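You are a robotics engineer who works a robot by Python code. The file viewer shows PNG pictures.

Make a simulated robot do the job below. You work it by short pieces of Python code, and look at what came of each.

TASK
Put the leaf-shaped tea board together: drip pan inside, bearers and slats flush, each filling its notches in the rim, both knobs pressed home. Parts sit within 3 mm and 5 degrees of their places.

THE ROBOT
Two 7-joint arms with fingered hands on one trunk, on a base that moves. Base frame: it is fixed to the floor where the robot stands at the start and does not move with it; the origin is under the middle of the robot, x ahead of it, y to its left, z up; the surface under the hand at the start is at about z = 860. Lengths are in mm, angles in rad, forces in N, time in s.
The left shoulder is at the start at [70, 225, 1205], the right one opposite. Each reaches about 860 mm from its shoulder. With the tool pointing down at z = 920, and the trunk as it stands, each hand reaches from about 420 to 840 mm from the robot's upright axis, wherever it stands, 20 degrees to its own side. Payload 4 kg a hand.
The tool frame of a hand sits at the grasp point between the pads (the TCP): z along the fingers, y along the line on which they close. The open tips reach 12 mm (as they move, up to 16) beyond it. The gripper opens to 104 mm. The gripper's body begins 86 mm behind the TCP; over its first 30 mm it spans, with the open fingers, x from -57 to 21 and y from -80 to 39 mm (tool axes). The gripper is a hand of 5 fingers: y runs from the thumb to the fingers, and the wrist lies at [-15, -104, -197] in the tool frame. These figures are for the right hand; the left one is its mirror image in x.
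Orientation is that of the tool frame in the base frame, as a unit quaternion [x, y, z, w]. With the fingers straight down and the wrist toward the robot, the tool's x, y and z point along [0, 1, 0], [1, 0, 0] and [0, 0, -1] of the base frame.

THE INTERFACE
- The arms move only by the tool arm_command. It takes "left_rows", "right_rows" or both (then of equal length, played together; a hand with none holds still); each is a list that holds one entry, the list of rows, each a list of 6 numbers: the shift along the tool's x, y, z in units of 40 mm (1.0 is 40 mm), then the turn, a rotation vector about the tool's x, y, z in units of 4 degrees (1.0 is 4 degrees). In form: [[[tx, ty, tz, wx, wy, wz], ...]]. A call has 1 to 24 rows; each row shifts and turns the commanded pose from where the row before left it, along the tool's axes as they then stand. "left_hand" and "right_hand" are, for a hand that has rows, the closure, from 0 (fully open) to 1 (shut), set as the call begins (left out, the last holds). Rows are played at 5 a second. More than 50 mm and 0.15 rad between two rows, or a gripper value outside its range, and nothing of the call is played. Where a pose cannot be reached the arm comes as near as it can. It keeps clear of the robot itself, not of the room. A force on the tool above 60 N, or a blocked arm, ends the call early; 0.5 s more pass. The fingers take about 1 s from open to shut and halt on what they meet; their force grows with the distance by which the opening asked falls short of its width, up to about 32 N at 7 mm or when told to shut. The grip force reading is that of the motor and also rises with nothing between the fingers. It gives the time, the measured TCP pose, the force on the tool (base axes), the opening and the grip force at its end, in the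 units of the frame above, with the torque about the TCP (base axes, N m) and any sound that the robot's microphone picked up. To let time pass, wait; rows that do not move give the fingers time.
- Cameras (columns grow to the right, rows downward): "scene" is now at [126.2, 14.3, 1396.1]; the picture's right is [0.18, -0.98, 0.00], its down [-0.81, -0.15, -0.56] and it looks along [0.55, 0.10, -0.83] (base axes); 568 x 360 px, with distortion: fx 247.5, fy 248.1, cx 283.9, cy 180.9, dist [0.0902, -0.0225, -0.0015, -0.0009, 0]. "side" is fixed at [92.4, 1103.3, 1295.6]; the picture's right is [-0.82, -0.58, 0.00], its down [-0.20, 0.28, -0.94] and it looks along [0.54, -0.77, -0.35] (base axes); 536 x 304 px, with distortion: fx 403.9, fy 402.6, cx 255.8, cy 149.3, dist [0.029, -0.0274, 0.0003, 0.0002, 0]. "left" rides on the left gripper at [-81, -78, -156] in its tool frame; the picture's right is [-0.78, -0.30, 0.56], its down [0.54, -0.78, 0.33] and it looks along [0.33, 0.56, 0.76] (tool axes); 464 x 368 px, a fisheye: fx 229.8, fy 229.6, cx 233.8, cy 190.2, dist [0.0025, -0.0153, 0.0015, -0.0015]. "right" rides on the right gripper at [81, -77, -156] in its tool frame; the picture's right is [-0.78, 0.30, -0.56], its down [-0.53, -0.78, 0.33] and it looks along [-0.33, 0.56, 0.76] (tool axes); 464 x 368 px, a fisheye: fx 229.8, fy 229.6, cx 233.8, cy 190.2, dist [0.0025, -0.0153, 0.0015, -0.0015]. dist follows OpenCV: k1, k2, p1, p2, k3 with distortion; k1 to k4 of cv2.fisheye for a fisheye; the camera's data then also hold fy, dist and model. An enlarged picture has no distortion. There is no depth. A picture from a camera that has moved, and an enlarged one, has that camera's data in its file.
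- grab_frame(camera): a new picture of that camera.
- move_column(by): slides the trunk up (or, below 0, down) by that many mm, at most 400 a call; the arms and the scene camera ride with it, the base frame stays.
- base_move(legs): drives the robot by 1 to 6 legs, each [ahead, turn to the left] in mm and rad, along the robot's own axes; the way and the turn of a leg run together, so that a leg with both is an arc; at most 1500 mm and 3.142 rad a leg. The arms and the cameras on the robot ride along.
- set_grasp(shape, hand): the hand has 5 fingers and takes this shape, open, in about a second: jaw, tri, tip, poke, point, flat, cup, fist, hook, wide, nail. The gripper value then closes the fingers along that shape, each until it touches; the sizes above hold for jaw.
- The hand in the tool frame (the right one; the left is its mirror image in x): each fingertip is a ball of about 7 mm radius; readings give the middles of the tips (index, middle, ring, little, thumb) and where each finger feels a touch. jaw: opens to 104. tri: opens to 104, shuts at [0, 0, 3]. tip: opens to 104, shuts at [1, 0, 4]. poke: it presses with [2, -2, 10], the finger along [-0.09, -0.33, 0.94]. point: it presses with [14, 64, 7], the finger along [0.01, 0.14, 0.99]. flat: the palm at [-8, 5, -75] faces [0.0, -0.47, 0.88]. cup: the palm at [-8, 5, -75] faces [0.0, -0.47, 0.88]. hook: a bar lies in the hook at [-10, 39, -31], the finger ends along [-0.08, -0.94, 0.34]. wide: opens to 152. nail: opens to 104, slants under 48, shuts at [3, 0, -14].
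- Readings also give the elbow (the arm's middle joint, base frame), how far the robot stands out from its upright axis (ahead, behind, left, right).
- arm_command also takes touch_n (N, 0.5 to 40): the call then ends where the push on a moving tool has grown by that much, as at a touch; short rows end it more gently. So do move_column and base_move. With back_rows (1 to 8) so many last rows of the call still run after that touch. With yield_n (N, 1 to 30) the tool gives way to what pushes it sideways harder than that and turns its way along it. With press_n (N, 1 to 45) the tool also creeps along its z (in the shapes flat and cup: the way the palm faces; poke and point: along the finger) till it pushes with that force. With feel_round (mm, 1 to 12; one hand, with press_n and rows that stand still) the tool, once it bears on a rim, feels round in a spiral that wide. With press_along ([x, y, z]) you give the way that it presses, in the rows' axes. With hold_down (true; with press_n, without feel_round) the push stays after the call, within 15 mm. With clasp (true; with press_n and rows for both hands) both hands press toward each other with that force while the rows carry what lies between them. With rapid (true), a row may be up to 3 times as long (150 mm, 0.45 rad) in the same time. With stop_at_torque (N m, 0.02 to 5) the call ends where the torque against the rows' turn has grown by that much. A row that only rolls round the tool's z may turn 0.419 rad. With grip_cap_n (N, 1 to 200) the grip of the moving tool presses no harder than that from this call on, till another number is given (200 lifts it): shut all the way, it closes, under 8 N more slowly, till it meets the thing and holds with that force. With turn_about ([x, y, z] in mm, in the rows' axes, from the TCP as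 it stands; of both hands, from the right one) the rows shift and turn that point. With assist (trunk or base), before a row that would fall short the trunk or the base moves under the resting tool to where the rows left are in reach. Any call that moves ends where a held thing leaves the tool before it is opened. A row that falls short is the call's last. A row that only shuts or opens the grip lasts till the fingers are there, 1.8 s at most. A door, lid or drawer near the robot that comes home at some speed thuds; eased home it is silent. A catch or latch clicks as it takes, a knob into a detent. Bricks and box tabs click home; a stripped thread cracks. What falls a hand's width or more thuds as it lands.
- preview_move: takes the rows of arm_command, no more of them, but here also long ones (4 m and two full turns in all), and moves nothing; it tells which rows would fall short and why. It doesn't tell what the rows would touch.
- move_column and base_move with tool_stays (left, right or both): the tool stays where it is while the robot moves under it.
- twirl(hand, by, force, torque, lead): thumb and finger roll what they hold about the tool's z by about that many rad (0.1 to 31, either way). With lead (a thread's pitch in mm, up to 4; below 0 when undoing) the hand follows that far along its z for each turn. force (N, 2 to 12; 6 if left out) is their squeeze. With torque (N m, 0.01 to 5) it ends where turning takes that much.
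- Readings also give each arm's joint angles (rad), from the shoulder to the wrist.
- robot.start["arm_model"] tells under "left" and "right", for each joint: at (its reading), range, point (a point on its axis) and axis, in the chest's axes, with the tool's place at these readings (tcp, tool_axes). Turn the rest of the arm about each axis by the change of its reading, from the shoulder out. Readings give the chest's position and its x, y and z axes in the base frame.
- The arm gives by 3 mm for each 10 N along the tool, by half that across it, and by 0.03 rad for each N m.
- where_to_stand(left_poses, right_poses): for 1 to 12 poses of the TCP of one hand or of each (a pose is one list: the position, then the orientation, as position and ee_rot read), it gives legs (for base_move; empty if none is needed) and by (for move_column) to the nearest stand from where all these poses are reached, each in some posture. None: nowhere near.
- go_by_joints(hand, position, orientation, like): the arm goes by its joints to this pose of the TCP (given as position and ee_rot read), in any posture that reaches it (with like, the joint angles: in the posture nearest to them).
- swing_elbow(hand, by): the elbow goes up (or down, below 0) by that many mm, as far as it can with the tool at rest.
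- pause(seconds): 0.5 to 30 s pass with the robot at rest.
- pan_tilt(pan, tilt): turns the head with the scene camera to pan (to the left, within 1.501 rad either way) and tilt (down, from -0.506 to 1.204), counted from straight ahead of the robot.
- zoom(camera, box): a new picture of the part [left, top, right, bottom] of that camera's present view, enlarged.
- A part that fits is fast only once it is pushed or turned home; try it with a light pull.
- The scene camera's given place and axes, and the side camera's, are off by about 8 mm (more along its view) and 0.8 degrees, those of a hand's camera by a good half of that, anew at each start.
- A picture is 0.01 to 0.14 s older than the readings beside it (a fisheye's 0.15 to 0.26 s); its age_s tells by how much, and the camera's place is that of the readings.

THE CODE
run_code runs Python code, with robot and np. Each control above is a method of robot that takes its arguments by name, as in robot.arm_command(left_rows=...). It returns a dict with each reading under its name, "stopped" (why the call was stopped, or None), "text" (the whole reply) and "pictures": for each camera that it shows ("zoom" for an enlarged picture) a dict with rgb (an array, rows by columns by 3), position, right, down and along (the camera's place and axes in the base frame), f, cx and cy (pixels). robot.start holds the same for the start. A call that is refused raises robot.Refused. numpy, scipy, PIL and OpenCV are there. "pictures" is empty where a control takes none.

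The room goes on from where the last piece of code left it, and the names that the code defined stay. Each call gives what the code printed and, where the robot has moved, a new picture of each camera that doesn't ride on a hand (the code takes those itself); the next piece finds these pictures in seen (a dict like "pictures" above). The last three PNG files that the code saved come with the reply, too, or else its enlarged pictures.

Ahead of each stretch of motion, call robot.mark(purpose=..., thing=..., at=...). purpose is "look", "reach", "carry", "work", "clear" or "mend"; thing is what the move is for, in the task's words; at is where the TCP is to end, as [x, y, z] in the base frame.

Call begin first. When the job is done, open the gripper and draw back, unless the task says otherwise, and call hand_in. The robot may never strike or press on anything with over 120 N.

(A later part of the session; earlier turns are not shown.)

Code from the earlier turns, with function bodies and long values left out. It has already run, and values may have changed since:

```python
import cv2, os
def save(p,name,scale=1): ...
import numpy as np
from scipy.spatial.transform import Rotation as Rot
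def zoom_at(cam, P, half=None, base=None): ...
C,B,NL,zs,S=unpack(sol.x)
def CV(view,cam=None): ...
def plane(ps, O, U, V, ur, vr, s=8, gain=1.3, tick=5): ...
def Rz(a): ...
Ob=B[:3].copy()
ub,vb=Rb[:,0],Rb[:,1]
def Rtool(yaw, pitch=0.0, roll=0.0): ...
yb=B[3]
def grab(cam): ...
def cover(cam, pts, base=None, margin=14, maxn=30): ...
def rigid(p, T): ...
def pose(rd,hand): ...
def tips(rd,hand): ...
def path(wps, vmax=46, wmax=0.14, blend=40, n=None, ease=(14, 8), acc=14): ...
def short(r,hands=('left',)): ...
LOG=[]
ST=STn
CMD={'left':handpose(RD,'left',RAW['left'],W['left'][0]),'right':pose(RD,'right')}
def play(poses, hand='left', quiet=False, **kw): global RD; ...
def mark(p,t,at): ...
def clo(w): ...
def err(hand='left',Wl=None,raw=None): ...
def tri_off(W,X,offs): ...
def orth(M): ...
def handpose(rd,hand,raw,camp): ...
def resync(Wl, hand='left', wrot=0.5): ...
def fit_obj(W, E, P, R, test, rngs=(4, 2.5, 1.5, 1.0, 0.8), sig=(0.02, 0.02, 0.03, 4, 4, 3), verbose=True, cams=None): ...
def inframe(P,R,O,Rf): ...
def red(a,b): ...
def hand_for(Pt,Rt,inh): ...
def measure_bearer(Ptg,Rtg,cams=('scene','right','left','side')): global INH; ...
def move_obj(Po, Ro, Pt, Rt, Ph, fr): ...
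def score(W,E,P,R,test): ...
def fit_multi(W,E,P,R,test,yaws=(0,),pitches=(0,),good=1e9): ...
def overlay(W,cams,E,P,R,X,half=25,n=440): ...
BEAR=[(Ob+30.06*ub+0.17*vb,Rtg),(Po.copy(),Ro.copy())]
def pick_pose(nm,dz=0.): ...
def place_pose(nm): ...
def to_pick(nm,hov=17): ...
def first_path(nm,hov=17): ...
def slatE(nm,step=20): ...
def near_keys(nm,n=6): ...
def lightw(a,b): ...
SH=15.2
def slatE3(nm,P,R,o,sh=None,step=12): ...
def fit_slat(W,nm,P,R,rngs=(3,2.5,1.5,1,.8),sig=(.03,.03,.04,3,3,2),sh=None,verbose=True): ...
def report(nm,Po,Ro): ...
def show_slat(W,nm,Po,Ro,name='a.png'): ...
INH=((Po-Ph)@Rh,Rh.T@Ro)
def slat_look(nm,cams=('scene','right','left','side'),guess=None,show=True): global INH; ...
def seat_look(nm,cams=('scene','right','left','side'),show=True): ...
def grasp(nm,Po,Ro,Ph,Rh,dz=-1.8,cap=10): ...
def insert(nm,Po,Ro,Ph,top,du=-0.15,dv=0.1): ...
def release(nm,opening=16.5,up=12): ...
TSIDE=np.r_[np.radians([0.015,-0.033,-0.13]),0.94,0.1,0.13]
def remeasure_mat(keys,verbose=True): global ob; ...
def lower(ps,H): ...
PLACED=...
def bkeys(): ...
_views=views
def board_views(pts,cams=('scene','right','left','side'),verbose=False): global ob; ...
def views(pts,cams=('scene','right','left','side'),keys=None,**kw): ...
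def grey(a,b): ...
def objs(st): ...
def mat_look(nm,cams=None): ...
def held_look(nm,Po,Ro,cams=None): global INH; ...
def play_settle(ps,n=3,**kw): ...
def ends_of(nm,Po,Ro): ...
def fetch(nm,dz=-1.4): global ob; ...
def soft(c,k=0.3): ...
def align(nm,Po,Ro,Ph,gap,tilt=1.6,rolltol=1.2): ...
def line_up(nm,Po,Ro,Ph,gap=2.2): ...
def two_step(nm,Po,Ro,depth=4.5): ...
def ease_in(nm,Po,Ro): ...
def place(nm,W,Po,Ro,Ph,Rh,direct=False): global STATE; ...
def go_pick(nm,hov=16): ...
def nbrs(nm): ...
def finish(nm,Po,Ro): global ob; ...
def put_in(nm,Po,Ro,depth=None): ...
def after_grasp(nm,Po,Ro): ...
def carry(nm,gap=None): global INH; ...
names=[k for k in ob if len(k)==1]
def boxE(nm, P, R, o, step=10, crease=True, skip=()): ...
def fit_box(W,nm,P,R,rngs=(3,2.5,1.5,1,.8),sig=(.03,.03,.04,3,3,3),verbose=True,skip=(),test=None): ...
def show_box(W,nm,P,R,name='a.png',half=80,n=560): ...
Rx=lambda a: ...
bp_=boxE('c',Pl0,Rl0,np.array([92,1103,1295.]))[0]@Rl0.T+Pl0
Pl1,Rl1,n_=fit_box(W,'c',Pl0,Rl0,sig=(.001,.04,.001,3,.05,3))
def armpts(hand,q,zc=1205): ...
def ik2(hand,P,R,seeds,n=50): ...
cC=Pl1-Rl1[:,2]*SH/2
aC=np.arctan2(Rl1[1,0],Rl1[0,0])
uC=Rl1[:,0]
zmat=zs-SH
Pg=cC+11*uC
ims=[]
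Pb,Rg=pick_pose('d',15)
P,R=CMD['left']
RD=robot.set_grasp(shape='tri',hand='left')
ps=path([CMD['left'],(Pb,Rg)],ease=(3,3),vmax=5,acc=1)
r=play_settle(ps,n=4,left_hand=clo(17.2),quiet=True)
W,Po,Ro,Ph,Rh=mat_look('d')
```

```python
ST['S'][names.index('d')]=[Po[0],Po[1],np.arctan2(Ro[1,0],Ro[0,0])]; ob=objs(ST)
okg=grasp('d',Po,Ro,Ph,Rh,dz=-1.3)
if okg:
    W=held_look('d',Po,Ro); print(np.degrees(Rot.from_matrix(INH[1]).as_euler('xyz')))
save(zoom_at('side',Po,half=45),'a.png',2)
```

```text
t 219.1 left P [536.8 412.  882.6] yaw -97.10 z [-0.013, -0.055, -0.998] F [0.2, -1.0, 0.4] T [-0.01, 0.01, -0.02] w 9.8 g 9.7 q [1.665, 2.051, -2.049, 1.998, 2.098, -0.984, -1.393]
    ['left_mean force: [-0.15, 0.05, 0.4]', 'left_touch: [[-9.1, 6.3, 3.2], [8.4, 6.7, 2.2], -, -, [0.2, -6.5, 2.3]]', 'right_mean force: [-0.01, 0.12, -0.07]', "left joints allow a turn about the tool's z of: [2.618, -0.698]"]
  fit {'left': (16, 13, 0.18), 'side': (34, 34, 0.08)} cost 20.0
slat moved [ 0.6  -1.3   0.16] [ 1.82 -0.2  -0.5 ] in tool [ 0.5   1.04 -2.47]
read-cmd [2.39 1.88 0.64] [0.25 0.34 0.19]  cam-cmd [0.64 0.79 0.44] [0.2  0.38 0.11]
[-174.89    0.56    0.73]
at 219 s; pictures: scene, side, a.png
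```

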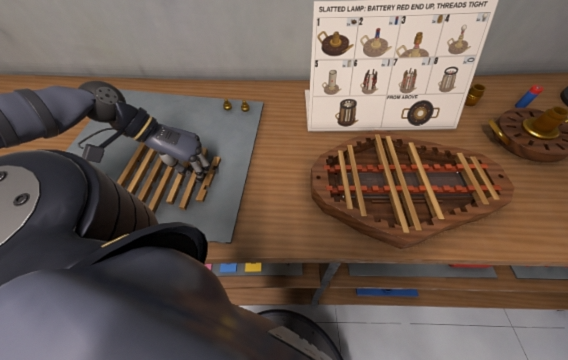

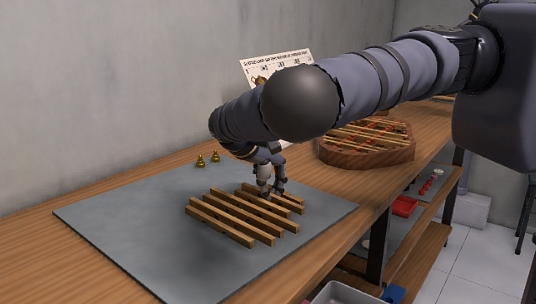

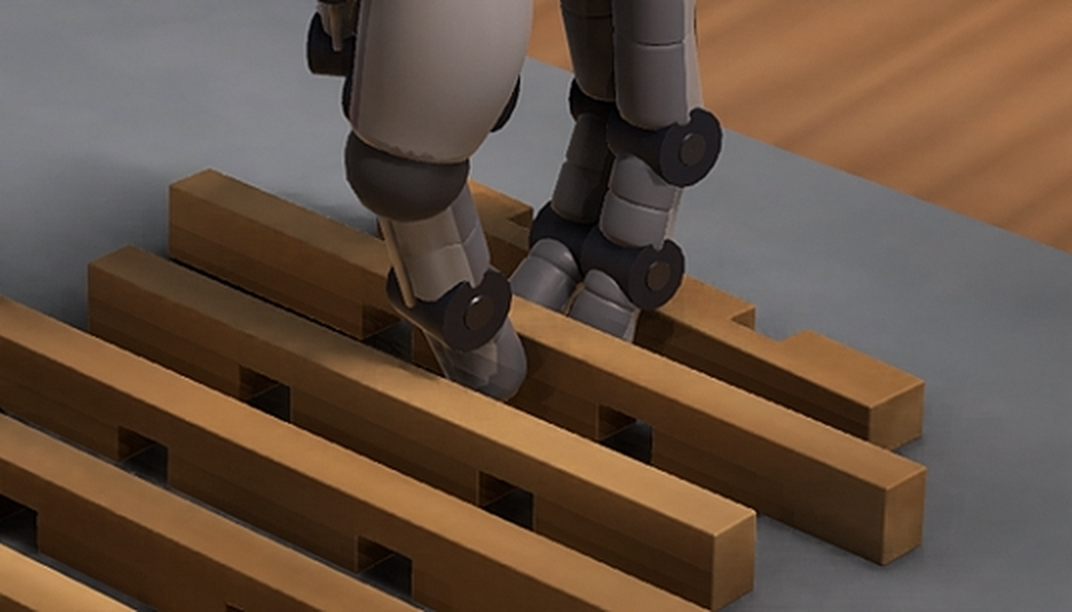

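```python
def after_grasp2(nm,W):
    CMD['left']=(handpose(RD,'left',None,W['left'][0])[0],CMD['left'][1])
    r=carry(nm)
    if r['stopped']: return None
    return slat_look(nm)
res_=after_grasp2('d',W)
```

```text
t 223.6 left P [ 500.5 -187.2  926.4] yaw -90.21 z [-0.01, -0.078, -0.997] F [-0.5, -0.8, 0.0] T [0.0, 0.0, 0.01] w 9.5 g 10.1 q [1.527, 0.309, -1.773, 1.4, 1.382, -0.642, 0.284]
    ['left_mean force: [0.13, -0.37, -0.41]', 'left_touch: [[-9.2, 5.6, 2.6], [8.7, 7.3, 2.6], -, -, [0.1, -5.9, 3.4]]', 'right_mean force: [-0.28, -0.03, -0.16]', "left joints allow a turn about the tool's z of: [1.222, -2.269]"]
read-cmd [0.93 0.29 0.26] [-0.07  0.41 -0.21]  cam-cmd [-1.2  -0.64  0.77] [-0.08  0.34 -0.17]
  fit {'scene': (38, 34, 0.11), 'right': (32, 29, 0.14), 'side': (44, 35, 0.16), 'left': (29, 29, 0.07)} cost 69.5
slat vs place [-2.02  0.04 24.1 ] [-0.49 -0.93  1.45] bottom ends [[88.18, 2.2, 10.35], [-91.73, -2.38, 7.45]]
slip in hand [-0.84 -0.67 -0.53] [-0.44  1.38 -1.52]
at 224 s; pictures: scene, side, a.png
```

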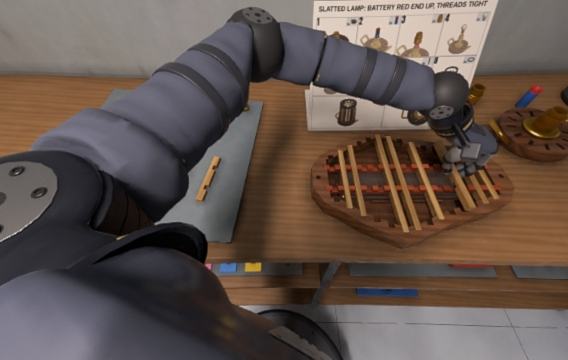

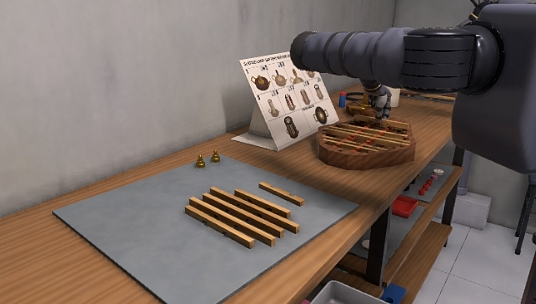

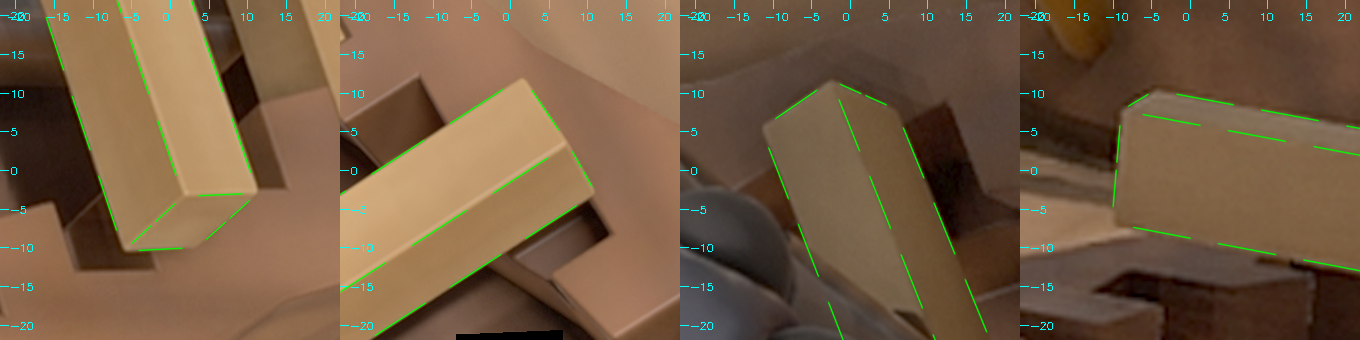

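```python
okp=place('d',*res_); print(okp,list(PLACED))
```

```text
read-cmd [ 1.34  0.13 -0.24] [0.03 0.15 0.27]  cam-cmd [-0.44 -0.71 -0.18] [-0.05  0.13  0.09]
  fit {'scene': (40, 36, 0.08), 'right': (30, 29, 0.12), 'side': (40, 29, 0.14), 'left': (29, 28, 0.05)} cost 70.8
slat vs place [ 0.96  0.02 17.95] [-0.18  1.   -1.25] bottom ends [[90.66, -1.99, 1.18], [-89.27, 1.94, 4.32]]
slip in hand [0.35 0.04 0.09] [ 0.32 -0.3   1.48]
read-cmd [ 0.93  1.39 -0.09] [ 0.03  0.17 -0.06]  cam-cmd [-0.44 -0.26  0.37] [-0.06  0.1  -0.16]
  fit {'scene': (39, 35, 0.08), 'right': (29, 28, 0.08), 'side': (37, 30, 0.16), 'left': (30, 28, 0.04)} cost 59.8
slat vs place [-0.14  0.5  19.51] [-0.33  1.05 -0.24] bottom ends [[89.57, 0.02, 2.67], [-90.4, 0.8, 5.95]]
slip in hand [0.01 0.   0.03] [-0.14 -0.06 -0.01]
steps [[0.0, -0.0, -1.67], [0.0, -0.0, -4.47], [0.41, -0.35, -4.67], [0.41, -0.35, -5.87], [0.41, -0.35, -7.87], [0.41, -0.35, -8.91]]
read-cmd [3.22 1.95 0.42] [ 0.03  0.17 -0.06]  cam-cmd [ 0.2  -0.41 -0.31] [-0.01  0.12 -0.16]
  fit {'scene': (34, 28, 0.07), 'right': (29, 29, 0.09), 'side': (38, 32, 0.12), 'left': (29, 28, 0.06)} cost 53.3
slat vs place [ 1.09  0.09 10.04] [-1.21  1.86  0.17] bottom ends [[90.55, 0.01, -8.07], [-89.35, -0.47, -2.22]]
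slip in hand [ 0.16 -0.08 -0.14] [-0.94 -0.77 -0.45]
read-cmd [0.68 1.21 0.16] [ 0.03  0.17 -0.06]  cam-cmd [-0.05 -0.18 -0.16] [-0.03  0.14 -0.16]
seat d [95, 12, 95, 95] [0.26 0.18 0.04] [-0.44  0.01  0.03] top ends [[90.26, 0.22, 0.02], [-89.74, 0.14, 0.06]]
True ['j', 'k', 'l', 'm', 'n', 'a', 'b', 'd']
at 231 s; pictures: scene, side, a.png, b.png
```

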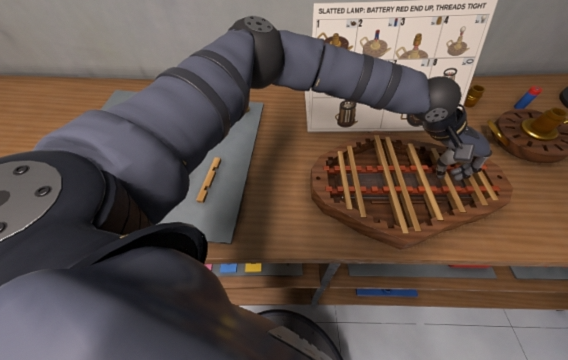

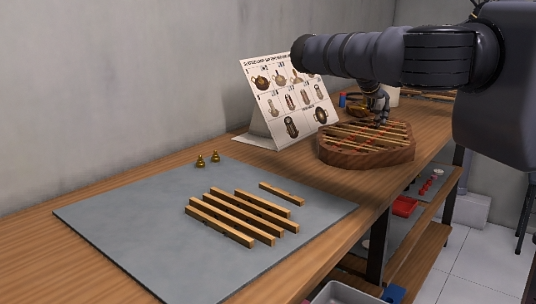

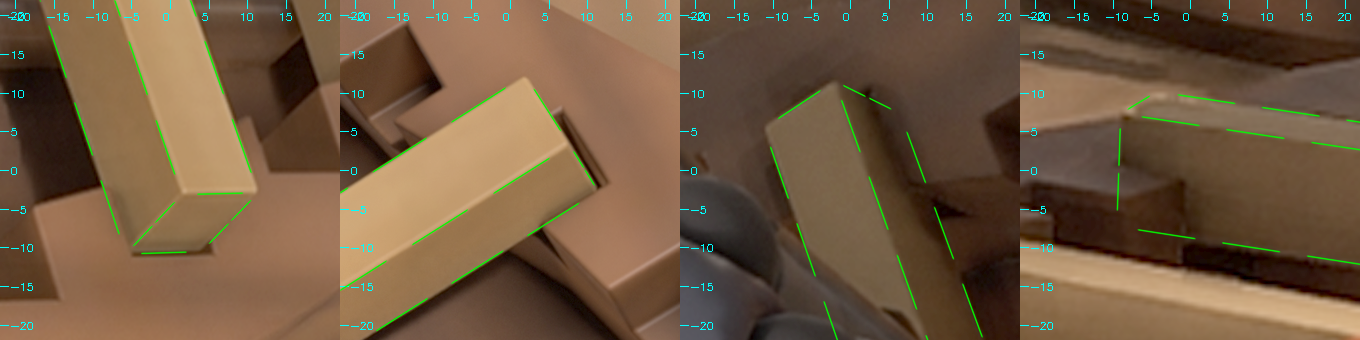

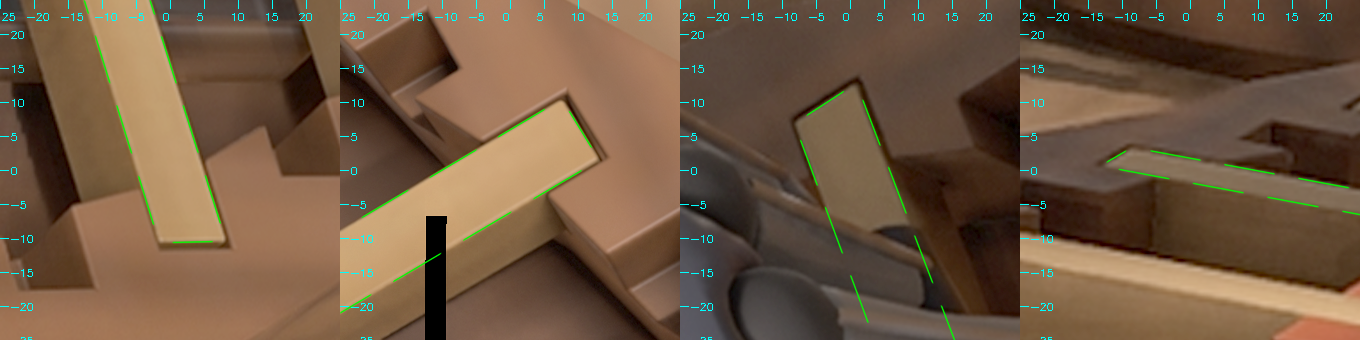

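```python
def fetch(nm,dz=-1.2):
    global ob
    r=go_pick(nm,hov=15)
    if r['stopped']: short(r); return None
    W,Po,Ro,Ph,Rh=mat_look(nm)
    ST['S'][names.index(nm)]=[Po[0],Po[1],np.arctan2(Ro[1,0],Ro[0,0])]; ob=objs(ST)
    e=(Ph-Po)@Ro
    if abs(e[0])>5 or abs(e[1])>3.5 or abs(e[2]-15)>4.5: print('CHECK'); save(zoom_at('side',Ph),'b.png',2); return None
    if not grasp(nm,Po,Ro,Ph,Rh,dz=dz): save(zoom_at('side',Ph),'b.png',2); return None
    W=held_look(nm,Po,Ro); print(np.degrees(Rot.from_matrix(INH[1]).as_euler('xyz')))
    tc=[l for l in RD['text'].split('\n') if l.startswith('left_touch')]
    if INH[0][2]>-0.3 or not tc or tc[0].count('[')<4: print('CHECK grip'); save(zoom_at('side',CMD['left'][0]),'b.png',2); globals()['WH']=W; return None
    return after_grasp2(nm,W)
res_=fetch('e',dz=-1.0)
```

```text
left 13 n 68 inl 62 mad 0.095 T [-0.02  0.13 -0.12] [-0.93 -2.17 -0.78]
read-cmd [ 1.8   1.89 -0.1 ] [-0.1   0.36  0.09]  cam-cmd [-0.36  1.55 -0.17] [-0.22  0.31  0.12]
  fit {'left': (11, 10, 0.04), 'side': (16, 16, 0.05)}
hand vs slat [-0.28 -0.29 -0.14] [-0.48  1.56 14.87]
t 237.9 left P [540.7 443.8 884.6] yaw -97.34 z [-0.014, -0.061, -0.998] F [0.3, -0.3, 0.3] T [0.0, -0.03, 0.01] w 5.1 g 9.9 q [1.66, 2.094, -2.026, 1.923, 2.149, -1.065, -1.497]
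    ['left_mean force: [0.02, -0.05, -0.01]', 'left_touch: [[-9.2, 6.2, 3.9], [9.2, 6.5, 3.5], -, -, [-0.1, -5.5, 3.5]]', 'right_mean force: [-0.08, -0.18, -0.22]', "left joints allow a turn about the tool's z of: [2.443, -0.873]"]
  fit {'left': (19, 18, 0.1), 'side': (32, 30, 0.07)} cost 19.1
slat moved [-0.34 -0.4   0.42] [ 0.92  0.25 -1.52] in tool [ 0.24 -0.2  -0.37]
read-cmd [1.03 0.79 0.68] [-0.1   0.36  0.15]  cam-cmd [-1.02  1.01  0.9 ] [-0.19  0.28  0.25]
[-175.39   -0.11    1.71]
t 242.7 left P [ 501.7 -213.8  926.1] yaw -89.19 z [-0.002, -0.062, -0.998] F [0.2, 0.5, -0.4] T [0.0, 0.05, -0.01] w 5.2 g 10.5 q [1.478, 0.218, -1.714, 1.267, 1.375, -0.693, 0.241]
    ['left_mean force: [0.07, 0.05, -0.18]', 'left_touch: [[-8.7, 6.0, 3.8], [7.7, 5.6, 3.3], -, -, [0.4, -6.3, 2.5]]', 'right_mean force: [-0.46, -0.38, -0.49]', "left joints allow a turn about the tool's z of: [1.047, -1.92]"]
read-cmd [ 2.33  0.77 -1.79] [ 0.35  0.59 -0.19]  cam-cmd [-0.52 -1.23 -2.53] [ 0.34  0.48 -0.17]
  fit {'scene': (31, 29, 0.06), 'right': (21, 20, 0.08), 'side': (40, 33, 0.11), 'left': (21, 20, 0.05)} cost 49.3
slat vs place [-0.69 -1.32 20.05] [-0.59  0.55 -0.28] bottom ends [[77.16, -1.86, 4.1], [-78.83, -1.09, 5.6]]
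slip in hand [-0.2   0.08 -0.15] [-0.92 -0.1   0.1 ]
at 243 s; pictures: scene, side, a.png
```

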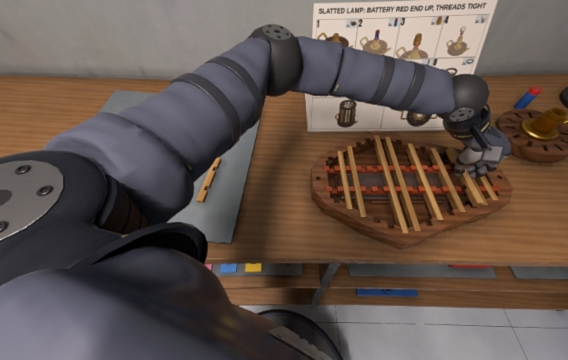

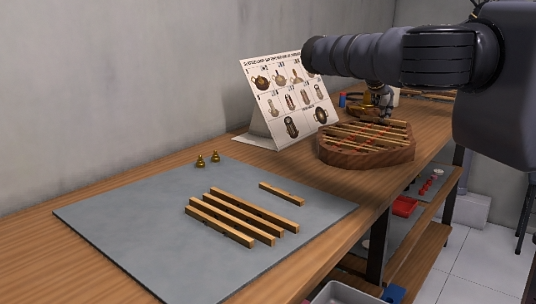

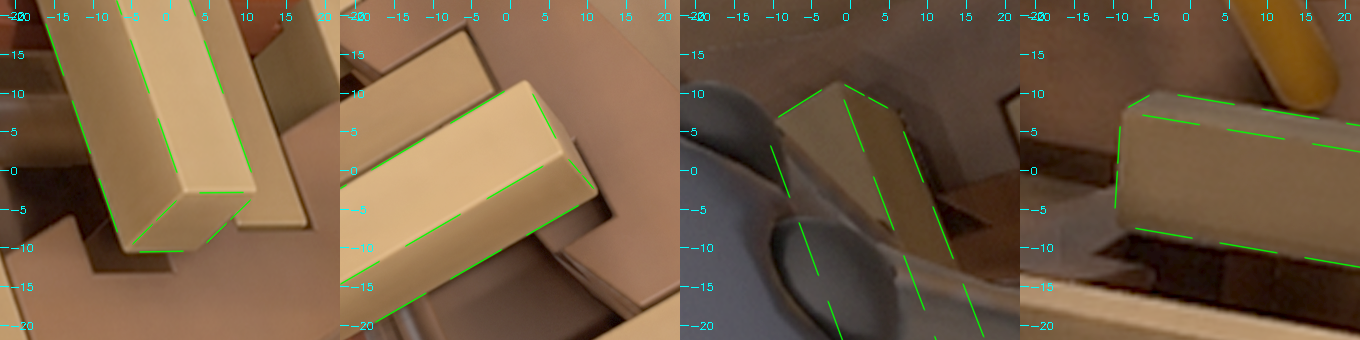

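```python
okp=place('e',*res_); print(okp,list(PLACED))
```

```text
steps [[0.0, 1.61, -3.1], [0.0, 1.61, -5.0], [0.83, 1.28, -5.2], [0.83, 1.28, -6.4], [0.83, 1.28, -8.85]]
read-cmd [ 2.47  0.6  -0.94] [ 0.35  0.48 -0.18]  cam-cmd [ 0.8  -0.91 -1.4 ] [ 0.29  0.44 -0.19]
  fit {'scene': (28, 28, 0.06), 'right': (18, 17, 0.12), 'side': (32, 26, 0.1), 'left': (22, 22, 0.09)} cost 40.6
slat vs place [ 0.7   0.26 12.6 ] [-0.17 -3.51  0.57] bottom ends [[79.48, 1.0, 2.19], [-76.22, -0.56, -7.34]]
slip in hand [-0.76  0.05 -0.27] [ 0.34  4.08 -0.63]
read-cmd [2.47 0.68 0.16] [0.09 0.37 0.12]  cam-cmd [ 0.64 -0.9  -0.2 ] [-0.    0.34  0.03]
  fit {'scene': (32, 30, 0.07), 'right': (21, 19, 0.12), 'side': (25, 21, 0.1), 'left': (22, 20, 0.1)} cost 44.2
slat vs place [-0.05 -0.39 12.84] [-0.41  0.12  0.15] bottom ends [[77.92, -0.3, -2.52], [-78.08, -0.7, -2.21]]
slip in hand [ 0.4  -0.36  0.33] [ 0.13 -2.51  0.5 ]
read-cmd [ 1.77 -0.32 -2.14] [0.21 0.38 0.12]  cam-cmd [ 0.21 -1.02 -1.78] [0.05 0.36 0.1 ]
seat e [84, 30, 32, 84] [ 0.08 -0.36  0.07] [-0.28  0.02 -0.04] top ends [[78.08, -0.42, 0.05], [-77.92, -0.31, 0.09]]
True ['j', 'k', 'l', 'm', 'n', 'a', 'b', 'd', 'e']
at 248 s; pictures: scene, side, a.png, b.png
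```

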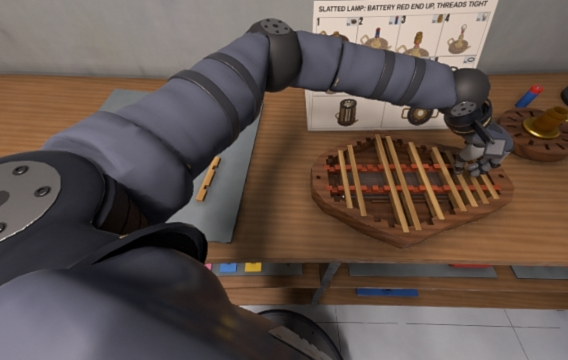

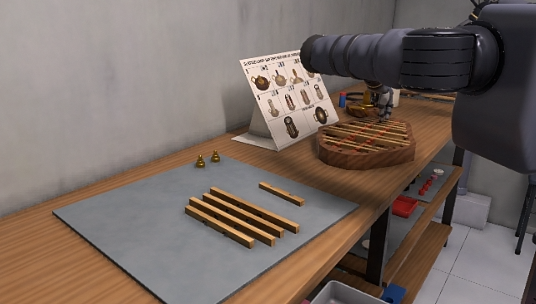

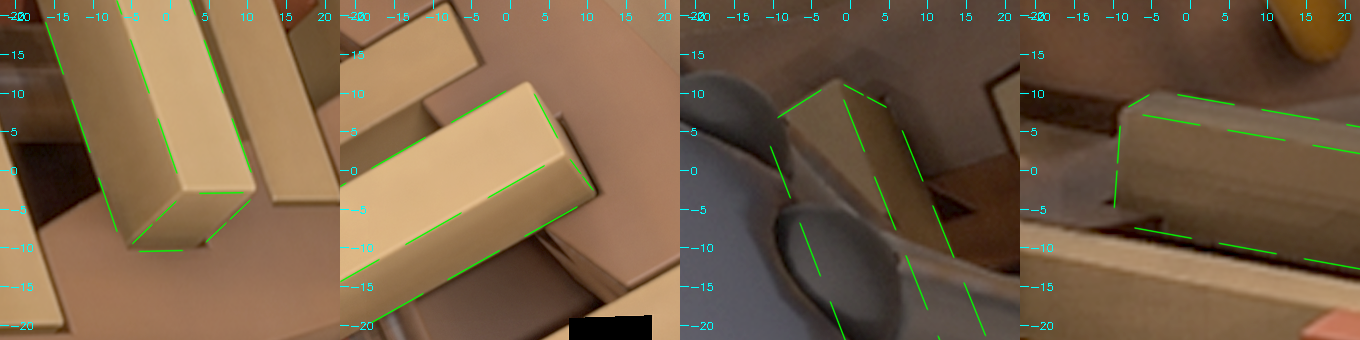

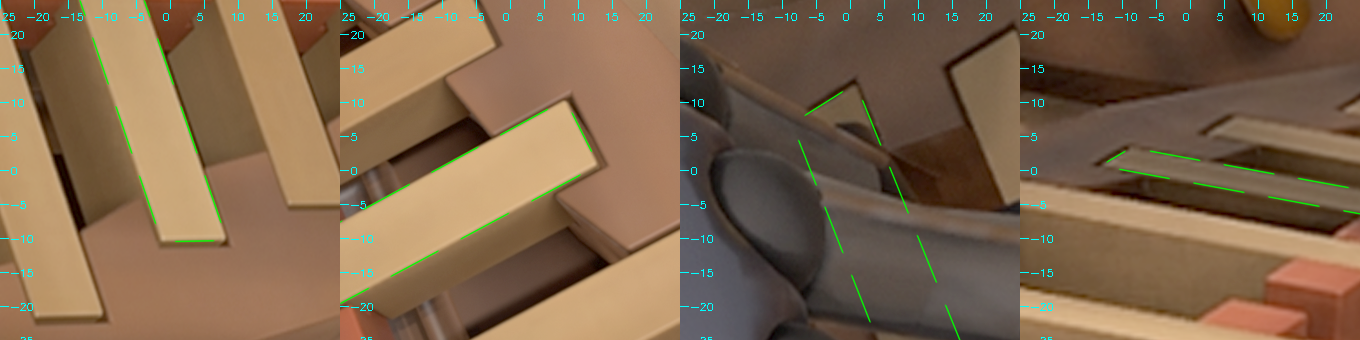

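```python
res_=fetch('f',dz=-1.2)
```

```text
left 14 n 68 inl 64 mad 0.114 T [ 0.05  0.09 -0.26] [-0.23 -1.18  1.3 ]
read-cmd [2.21 1.3  0.1 ] [ 0.14  0.57 -0.17]  cam-cmd [ 0.52  0.23 -1.01] [ 0.06  0.63 -0.26]
  fit {'left': (20, 19, 0.03), 'side': (25, 25, 0.05)}
hand vs slat [-0.08 -0.63  0.18] [ 0.57  0.43 14.09]
t 255.1 left P [544.1 478.5 883.6] yaw -97.56 z [-0.018, -0.057, -0.998] F [0.2, 0.1, 0.3] T [0.01, 0.01, -0.01] w 5.2 g 10.4 q [1.623, 2.108, -1.997, 1.838, 2.201, -1.127, -1.599]
    ['left_mean force: [-0.02, -0.18, 0.18]', 'left_touch: [[-8.7, 5.0, 3.8], [9.0, 4.7, 4.6], -, -, [0.1, -7.0, 3.0]]', 'right_mean force: [0.06, 0.09, -0.07]', "left joints allow a turn about the tool's z of: [2.269, -0.873]"]
  fit {'left': (32, 31, 0.07), 'side': (48, 47, 0.04)} cost 16.6
slat moved [ 0.78 -0.09 -0.17] [ 0.53  0.21 -0.86] in tool [ 1.22  0.06 -0.85]
read-cmd [ 1.03  1.94 -0.91] [ 0.14  0.57 -0.28]  cam-cmd [ 0.07  0.21 -0.82] [ 0.12  0.68 -0.31]
[-176.      0.43    0.72]
t 259.1 left P [504.9 -31.1 929.5] yaw -89.99 z [-0.004, -0.06, -0.998] F [0.0, 0.6, -0.4] T [-0.01, 0.01, -0.01] w 5.2 g 9.7 q [1.484, 0.773, -1.738, 1.923, 1.189, -0.705, 0.38]
    ['left_mean force: [-0.17, -0.04, -0.18]', 'left_touch: [[-9.2, 4.8, 4.3], [9.0, 4.3, 4.3], -, -, [-0.7, -7.1, 3.2]]', 'right_mean force: [-0.13, 0.15, 0.07]', "left joints allow a turn about the tool's z of: [3.142, -2.618]"]
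read-cmd [3.14 1.25 0.43] [-0.14  0.23  0.04]  cam-cmd [ 0.77  0.34 -0.08] [ 0.02  0.35 -0.01]
  fit {'scene': (39, 37, 0.06), 'right': (36, 34, 0.05), 'side': (62, 58, 0.13), 'left': (48, 45, 0.06)} cost 61.7
slat vs place [-0.04  1.04 24.84] [-0.25  1.32 -0.24] bottom ends [[125.58, 0.43, 6.74], [-126.35, 1.52, 12.55]]
slip in hand [-0.8  -0.66 -0.85] [-0.25 -0.99  0.18]
at 259 s; pictures: scene, side, a.png
```

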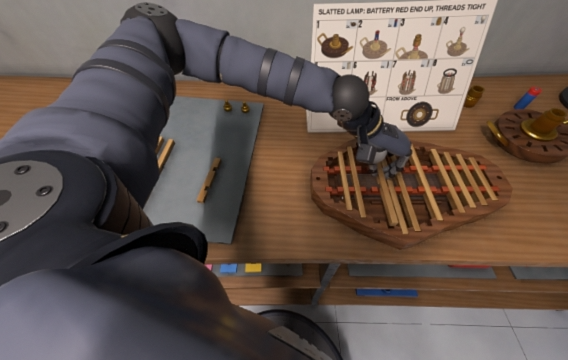

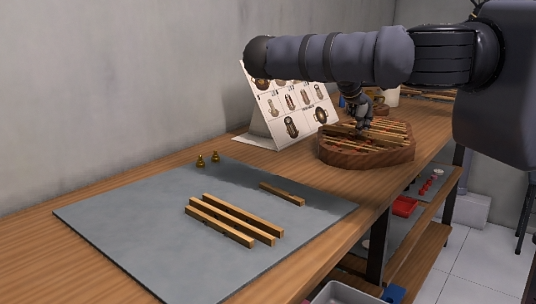

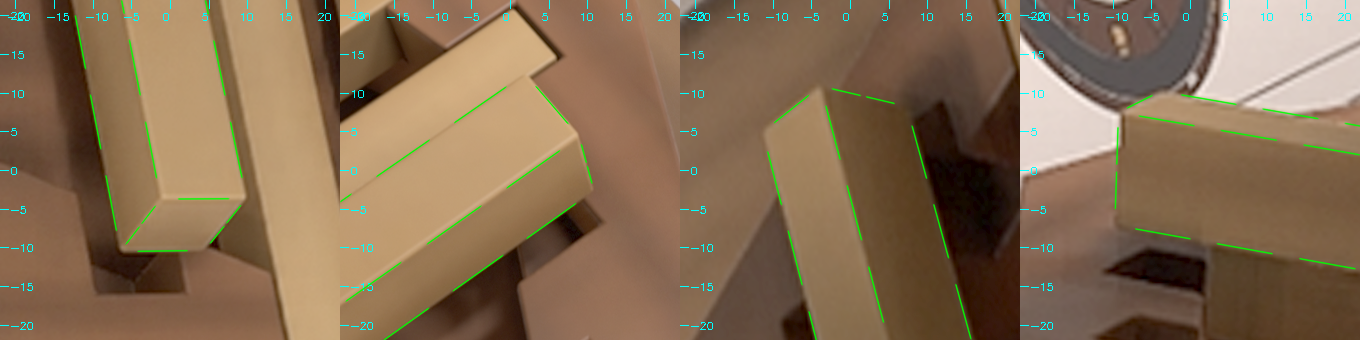

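```python
okp=place('f',*res_,direct=True); print(okp,list(PLACED))
```

```text
steps [[0.0, -0.18, -2.24], [0.0, -0.18, -5.74], [0.0, -0.18, -8.54], [0.39, -0.73, -8.74], [0.39, -0.73, -9.94], [0.39, -0.73, -11.94], [0.39, -0.73, -14.25]]
read-cmd [ 3.17  1.08 -0.02] [-0.02  0.23  0.04]  cam-cmd [ 0.79 -0.45  0.45] [ 0.04  0.38 -0.  ]
  fit {'scene': (38, 35, 0.04), 'right': (37, 35, 0.06), 'side': (60, 51, 0.09), 'left': (44, 43, 0.03)} cost 63.8
slat vs place [ 0.42 -0.41 11.15] [-0.11  1.1   0.01] bottom ends [[126.11, -0.41, -6.46], [-125.84, -0.47, -1.64]]
slip in hand [ 0.04 -0.06 -0.03] [ 0.12  0.27 -0.24]
read-cmd [2.65 1.22 2.03] [-0.14  0.23  0.04]  cam-cmd [ 0.55 -0.35  1.66] [ 0.03  0.34 -0.01]
seat f [132, 23, 67, 67] [0.22 0.03 0.07] [-0.19  0.01 -0.04] top ends [[126.22, -0.05, 0.06], [-125.78, 0.12, 0.09]]
True ['j', 'k', 'l', 'm', 'n', 'a', 'b', 'd', 'e', 'f']
at 264 s; pictures: scene, side, a.png, b.png
```

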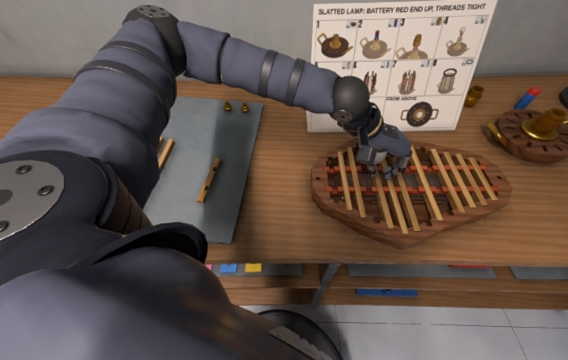

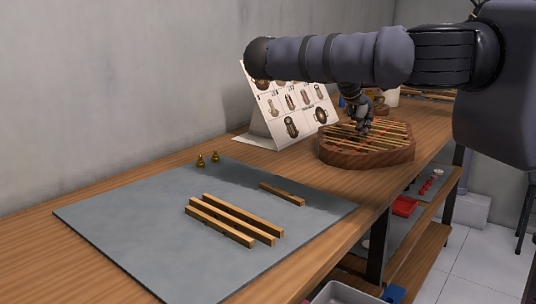

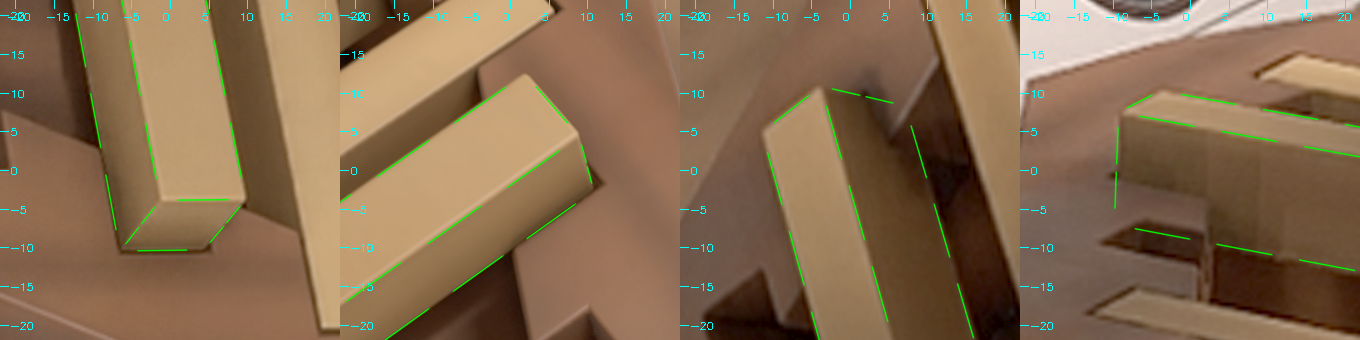

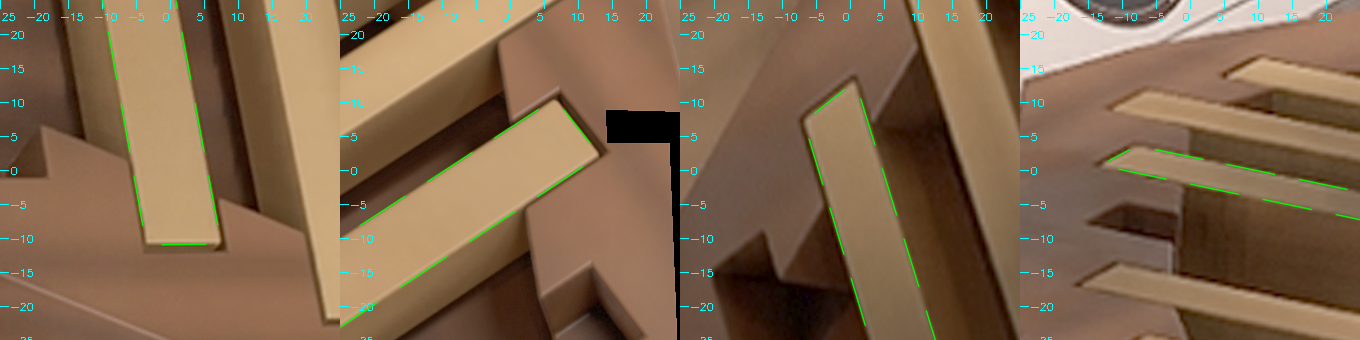

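```python
res_=fetch('g',dz=-1.2)
```

```text
left 11 n 52 inl 48 mad 0.059 T [ 0.08  0.14 -0.15] [ 0.67 -2.27  0.44]
read-cmd [2.35 3.3  1.3 ] [0.12 0.12 0.33]  cam-cmd [0.63 1.22 1.58] [0.14 0.21 0.23]
  fit {'left': (16, 15, 0.03), 'side': (23, 23, 0.04)}
hand vs slat [ 0.07 -0.22 -0.24] [ 0.51  1.42 16.63]
t 270.3 left P [548.4 510.3 882.4] yaw -97.68 z [-0.012, -0.055, -0.998] F [-0.8, 0.4, 0.2] T [0.02, 0.03, -0.03] w 7.2 g 9.3 q [1.658, 2.128, -2.018, 1.744, 2.21, -1.197, -1.686]
    ['left_mean force: [0.12, 0.55, 1.19]', 'left_touch: [[-7.9, 4.8, 3.4], [7.5, 4.9, 4.0], -, -, [-0.3, -7.2, 3.5]]', 'right_mean force: [0.09, -0.11, -0.09]', "left joints allow a turn about the tool's z of: [2.094, -1.047]"]
  fit {'left': (29, 28, 0.04), 'side': (41, 41, 0.04)} cost 12.4
slat moved [-0.25 -0.08  0.16] [-0.47  0.31 -0.74] in tool [ 0.2  -0.73 -2.51]
read-cmd [0.93 1.43 0.43] [ 0.23  0.21 -0.14]  cam-cmd [0.04 0.33 0.48] [ 0.2   0.28 -0.13]
[-177.15   -0.03    0.49]
t 274.4 left P [505.2  -5.6 925.8] yaw -90.58 z [0.006, -0.034, -0.999] F [0.0, -0.2, 0.0] T [0.0, -0.02, -0.03] w 7.2 g 10.4 q [1.471, 0.836, -1.726, 1.977, 1.192, -0.735, 0.347]
    ['left_mean force: [-0.22, 0.22, -0.35]', 'left_touch: [[-7.8, 4.3, 4.4], [8.8, 4.6, 3.9], -, -, [0.1, -6.3, 3.2]]', 'right_mean force: [0.31, -0.14, -0.03]', "left joints allow a turn about the tool's z of: [3.142, -2.618]"]
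read-cmd [ 1.93  1.59 -1.22] [ 0.2   0.14 -0.32]  cam-cmd [ 0.98 -0.62 -0.63] [ 0.21  0.19 -0.23]
  fit {'scene': (36, 33, 0.04), 'right': (33, 30, 0.08), 'side': (49, 38, 0.17), 'left': (41, 38, 0.05)} cost 74.4
slat vs place [ 0.86 -0.44 22.39] [ 0.18 -1.5   1.1 ] bottom ends [[115.2, 1.79, 10.17], [-112.68, -2.56, 4.21]]
slip in hand [-0.15 -0.2   0.67] [-0.03  1.74 -1.26]
at 274 s; pictures: scene, side, a.png
```

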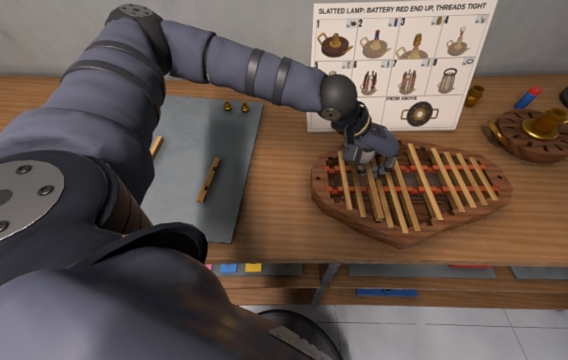

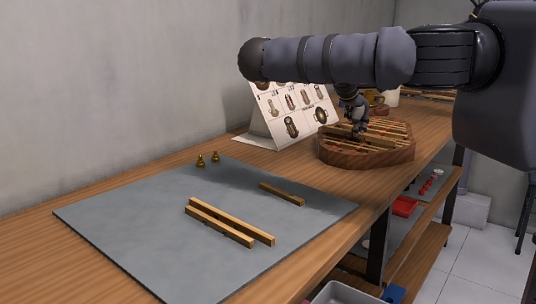

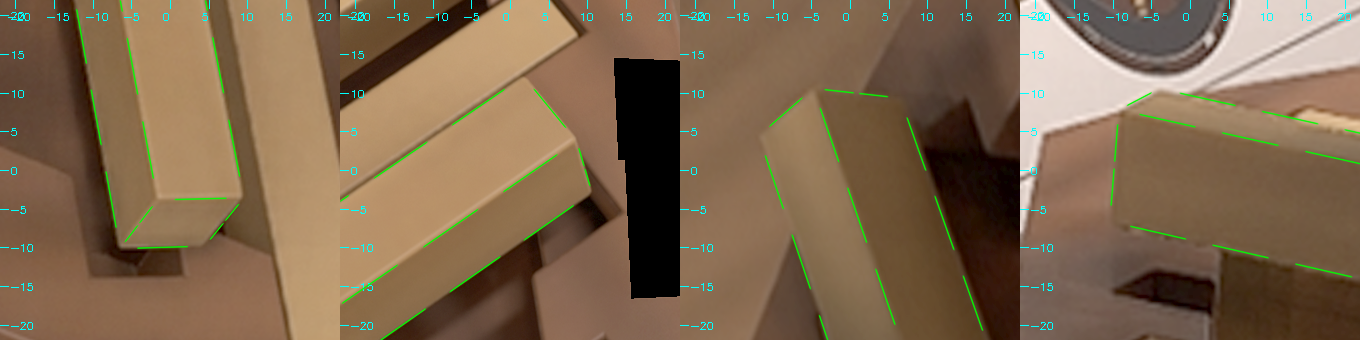

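```python
def put_in(nm,Po,Ro,depth=None):
    th,fi=nbrs(nm); depth=depth or float(np.clip((4.0 if th else 4.6)+(INH[0][2]+1.0)*(th or fi),3.0,4.6))
    ps=two_step(nm,Po,Ro,depth); r=play(ps+[ps[-1]]*2,touch_n=3,quiet=True)
    if r['stopped']: short(r)
    return slat_look(nm)
okp=place('g',*res_); print(okp,list(PLACED))
```

```text
read-cmd [ 2.67  0.27 -0.15] [0.29 0.23 0.15]  cam-cmd [ 1.64 -1.26 -0.2 ] [0.21 0.21 0.03]
  fit {'scene': (37, 35, 0.03), 'right': (34, 28, 0.09), 'side': (55, 50, 0.13), 'left': (42, 39, 0.03)} cost 70.8
slat vs place [ 0.39 -0.7  19.5 ] [0.25 0.8  0.25] bottom ends [[114.17, -0.14, 2.72], [-113.81, -1.14, 5.88]]
slip in hand [-0.09  0.03 -0.07] [0.06 0.02 0.02]
steps [[-0.58, 0.0, 0.0], [-0.58, 0.0, -1.72], [-0.58, 0.0, -4.52], [0.02, 0.64, -4.72], [0.02, 0.64, -5.92], [0.02, 0.64, -7.39]]
read-cmd [ 3.84  1.93 -0.76] [0.29 0.23 0.15]  cam-cmd [ 0.86  0.2  -0.25] [0.24 0.19 0.02]
  fit {'scene': (37, 36, 0.04), 'right': (30, 28, 0.05), 'side': (48, 36, 0.1), 'left': (37, 36, 0.04)} cost 55.8
slat vs place [-0.02  1.22 11.99] [ 0.15  2.31 -0.85] bottom ends [[113.26, -0.41, -7.79], [-114.53, 2.95, 1.39]]
slip in hand [0.38 0.15 0.06] [-0.11 -1.56  1.03]
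read-cmd [ 2.71  0.34 -0.46] [0.19 0.24 0.17]  cam-cmd [ 0.55 -0.38 -0.66] [0.26 0.34 0.14]
  fit {'scene': (37, 34, 0.05), 'right': (33, 33, 0.03), 'side': (44, 39, 0.12), 'left': (38, 37, 0.04)} cost 44.1
slat vs place [-0.19 -0.59 10.91] [0.62 0.93 0.01] bottom ends [[113.55, -0.39, -6.13], [-114.42, -0.46, -2.44]]
slip in hand [-0.19 -0.07  0.08] [ 0.43  0.63 -0.73]
read-cmd [ 1.21  0.34 -0.76] [0.19 0.24 0.17]  cam-cmd [ 0.28 -0.82 -0.78] [0.3  0.35 0.13]
seat g [123, 49, 67, 123] [-0.46 -0.35  0.13] [-0.23 -0.01  0.03] top ends [[113.54, -0.29, 0.16], [-114.46, -0.41, 0.11]]
True ['j', 'k', 'l', 'm', 'n', 'a', 'b', 'd', 'e', 'f', 'g']
at 281 s; pictures: scene, side, a.png, b.png
```

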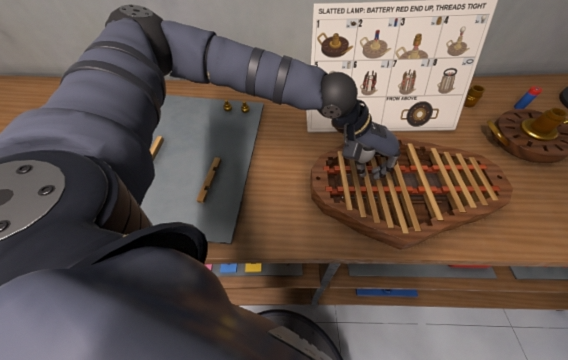

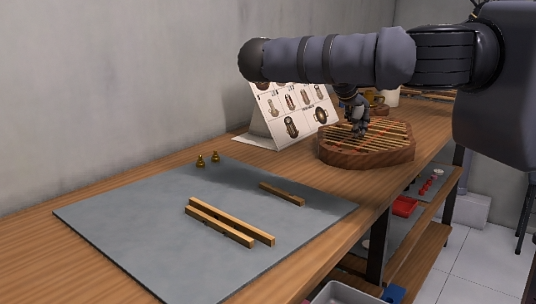

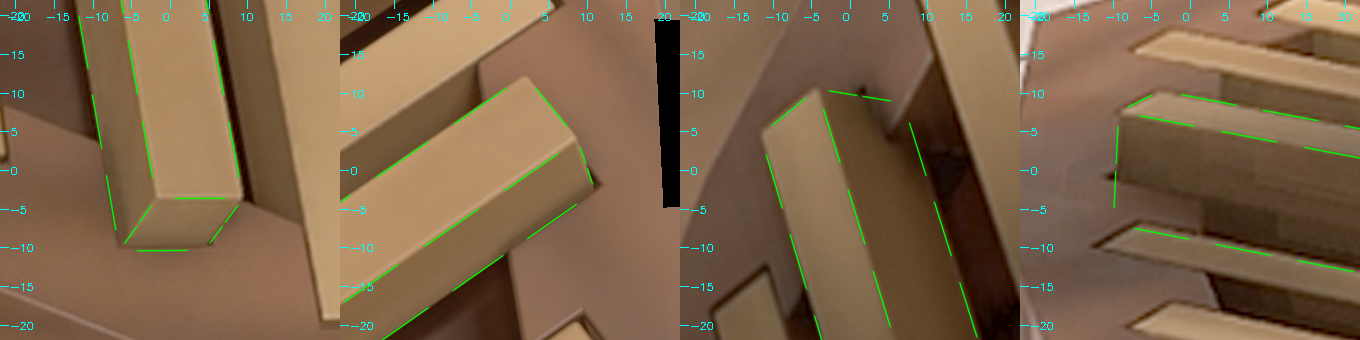

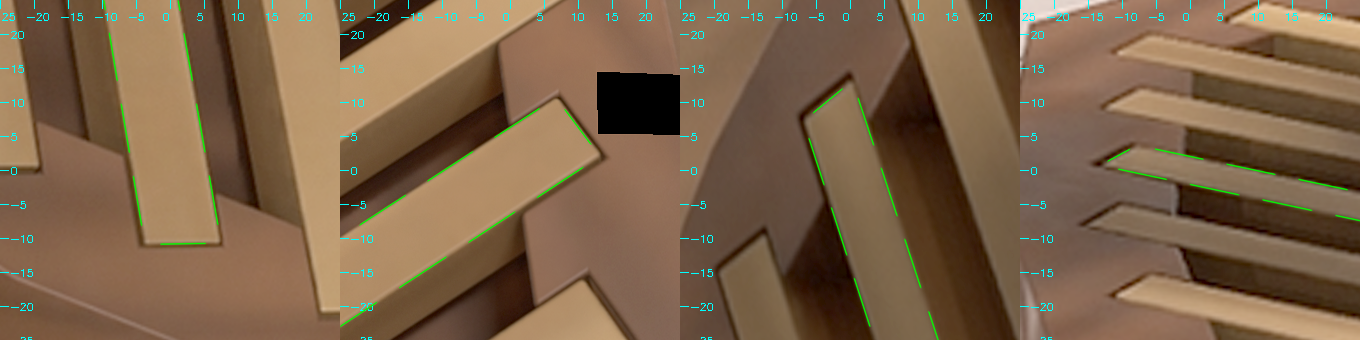

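```python
res_=fetch('h',dz=-1.1)
```

```text
left 9 n 41 inl 39 mad 0.046 T [-0.06  0.06 -0.12] [-0.11 -2.44  0.93]
read-cmd [ 2.47  1.18 -0.1 ] [-0.11  0.25  0.11]  cam-cmd [ 0.75 -0.34  0.38] [-0.06  0.33  0.06]
  fit {'left': (17, 16, 0.03), 'side': (23, 23, 0.05)}
hand vs slat [-0.17 -0.31 -0.09] [ 0.84 -0.21 15.4 ]
t 288.1 left P [553.5 543.6 883. ] yaw -97.34 z [-0.012, -0.061, -0.998] F [-0.2, 0.2, -0.4] T [0.01, 0.02, -0.03] w 6.2 g 10.2 q [1.621, 2.128, -1.991, 1.641, 2.264, -1.26, -1.778]
    ['left_mean force: [0.0, -0.17, -0.07]', 'left_touch: [[-9.7, 5.6, 4.2], [8.7, 6.8, 3.9], -, -, [0.0, -6.0, 3.0]]', 'right_mean force: [-0.26, -0.06, -0.17]', "left joints allow a turn about the tool's z of: [1.92, -1.222]"]
  fit {'left': (39, 39, 0.04), 'side': (51, 51, 0.05)} cost 8.4
slat moved [ 0.49 -0.32 -0.05] [ 0.26  0.19 -0.73] in tool [ 0.72  0.43 -1.38]
read-cmd [ 1.87  0.25 -0.29] [-0.11  0.25  0.14]  cam-cmd [ 0.52 -0.28  0.03] [0.03 0.35 0.08]
[-176.22    0.1     0.8 ]
t 292.7 left P [ 502.9 -109.1  927. ] yaw -90.00 z [0.0, -0.052, -0.999] F [-0.7, -0.1, 0.9] T [-0.01, 0.02, 0.0] w 6.2 g 9.2 q [1.456, 0.543, -1.669, 1.688, 1.232, -0.756, 0.349]
    ['left_mean force: [-0.07, 0.57, -0.12]', 'left_touch: [[-9.4, 6.0, 4.2], [8.4, 5.6, 3.3], -, -, [0.3, -6.5, 3.4]]', 'right_mean force: [-0.02, -0.25, -0.13]', "left joints allow a turn about the tool's z of: [2.793, -2.967]"]
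read-cmd [ 2.09  0.9  -1.31] [ 0.1   0.33 -0.06]  cam-cmd [ 0.17  0.06 -0.72] [ 0.07  0.49 -0.06]
  fit {'scene': (48, 46, 0.08), 'right': (42, 40, 0.12), 'side': (55, 35, 0.28), 'left': (44, 43, 0.06)} cost 103.7
slat vs place [-0.95  0.68 24.15] [0.11 0.76 0.1 ] bottom ends [[118.83, 0.92, 7.35], [-121.15, 0.49, 10.55]]
slip in hand [-1.12 -0.58 -1.01] [ 0.05 -0.26 -0.18]
at 293 s; pictures: scene, side, a.png
```

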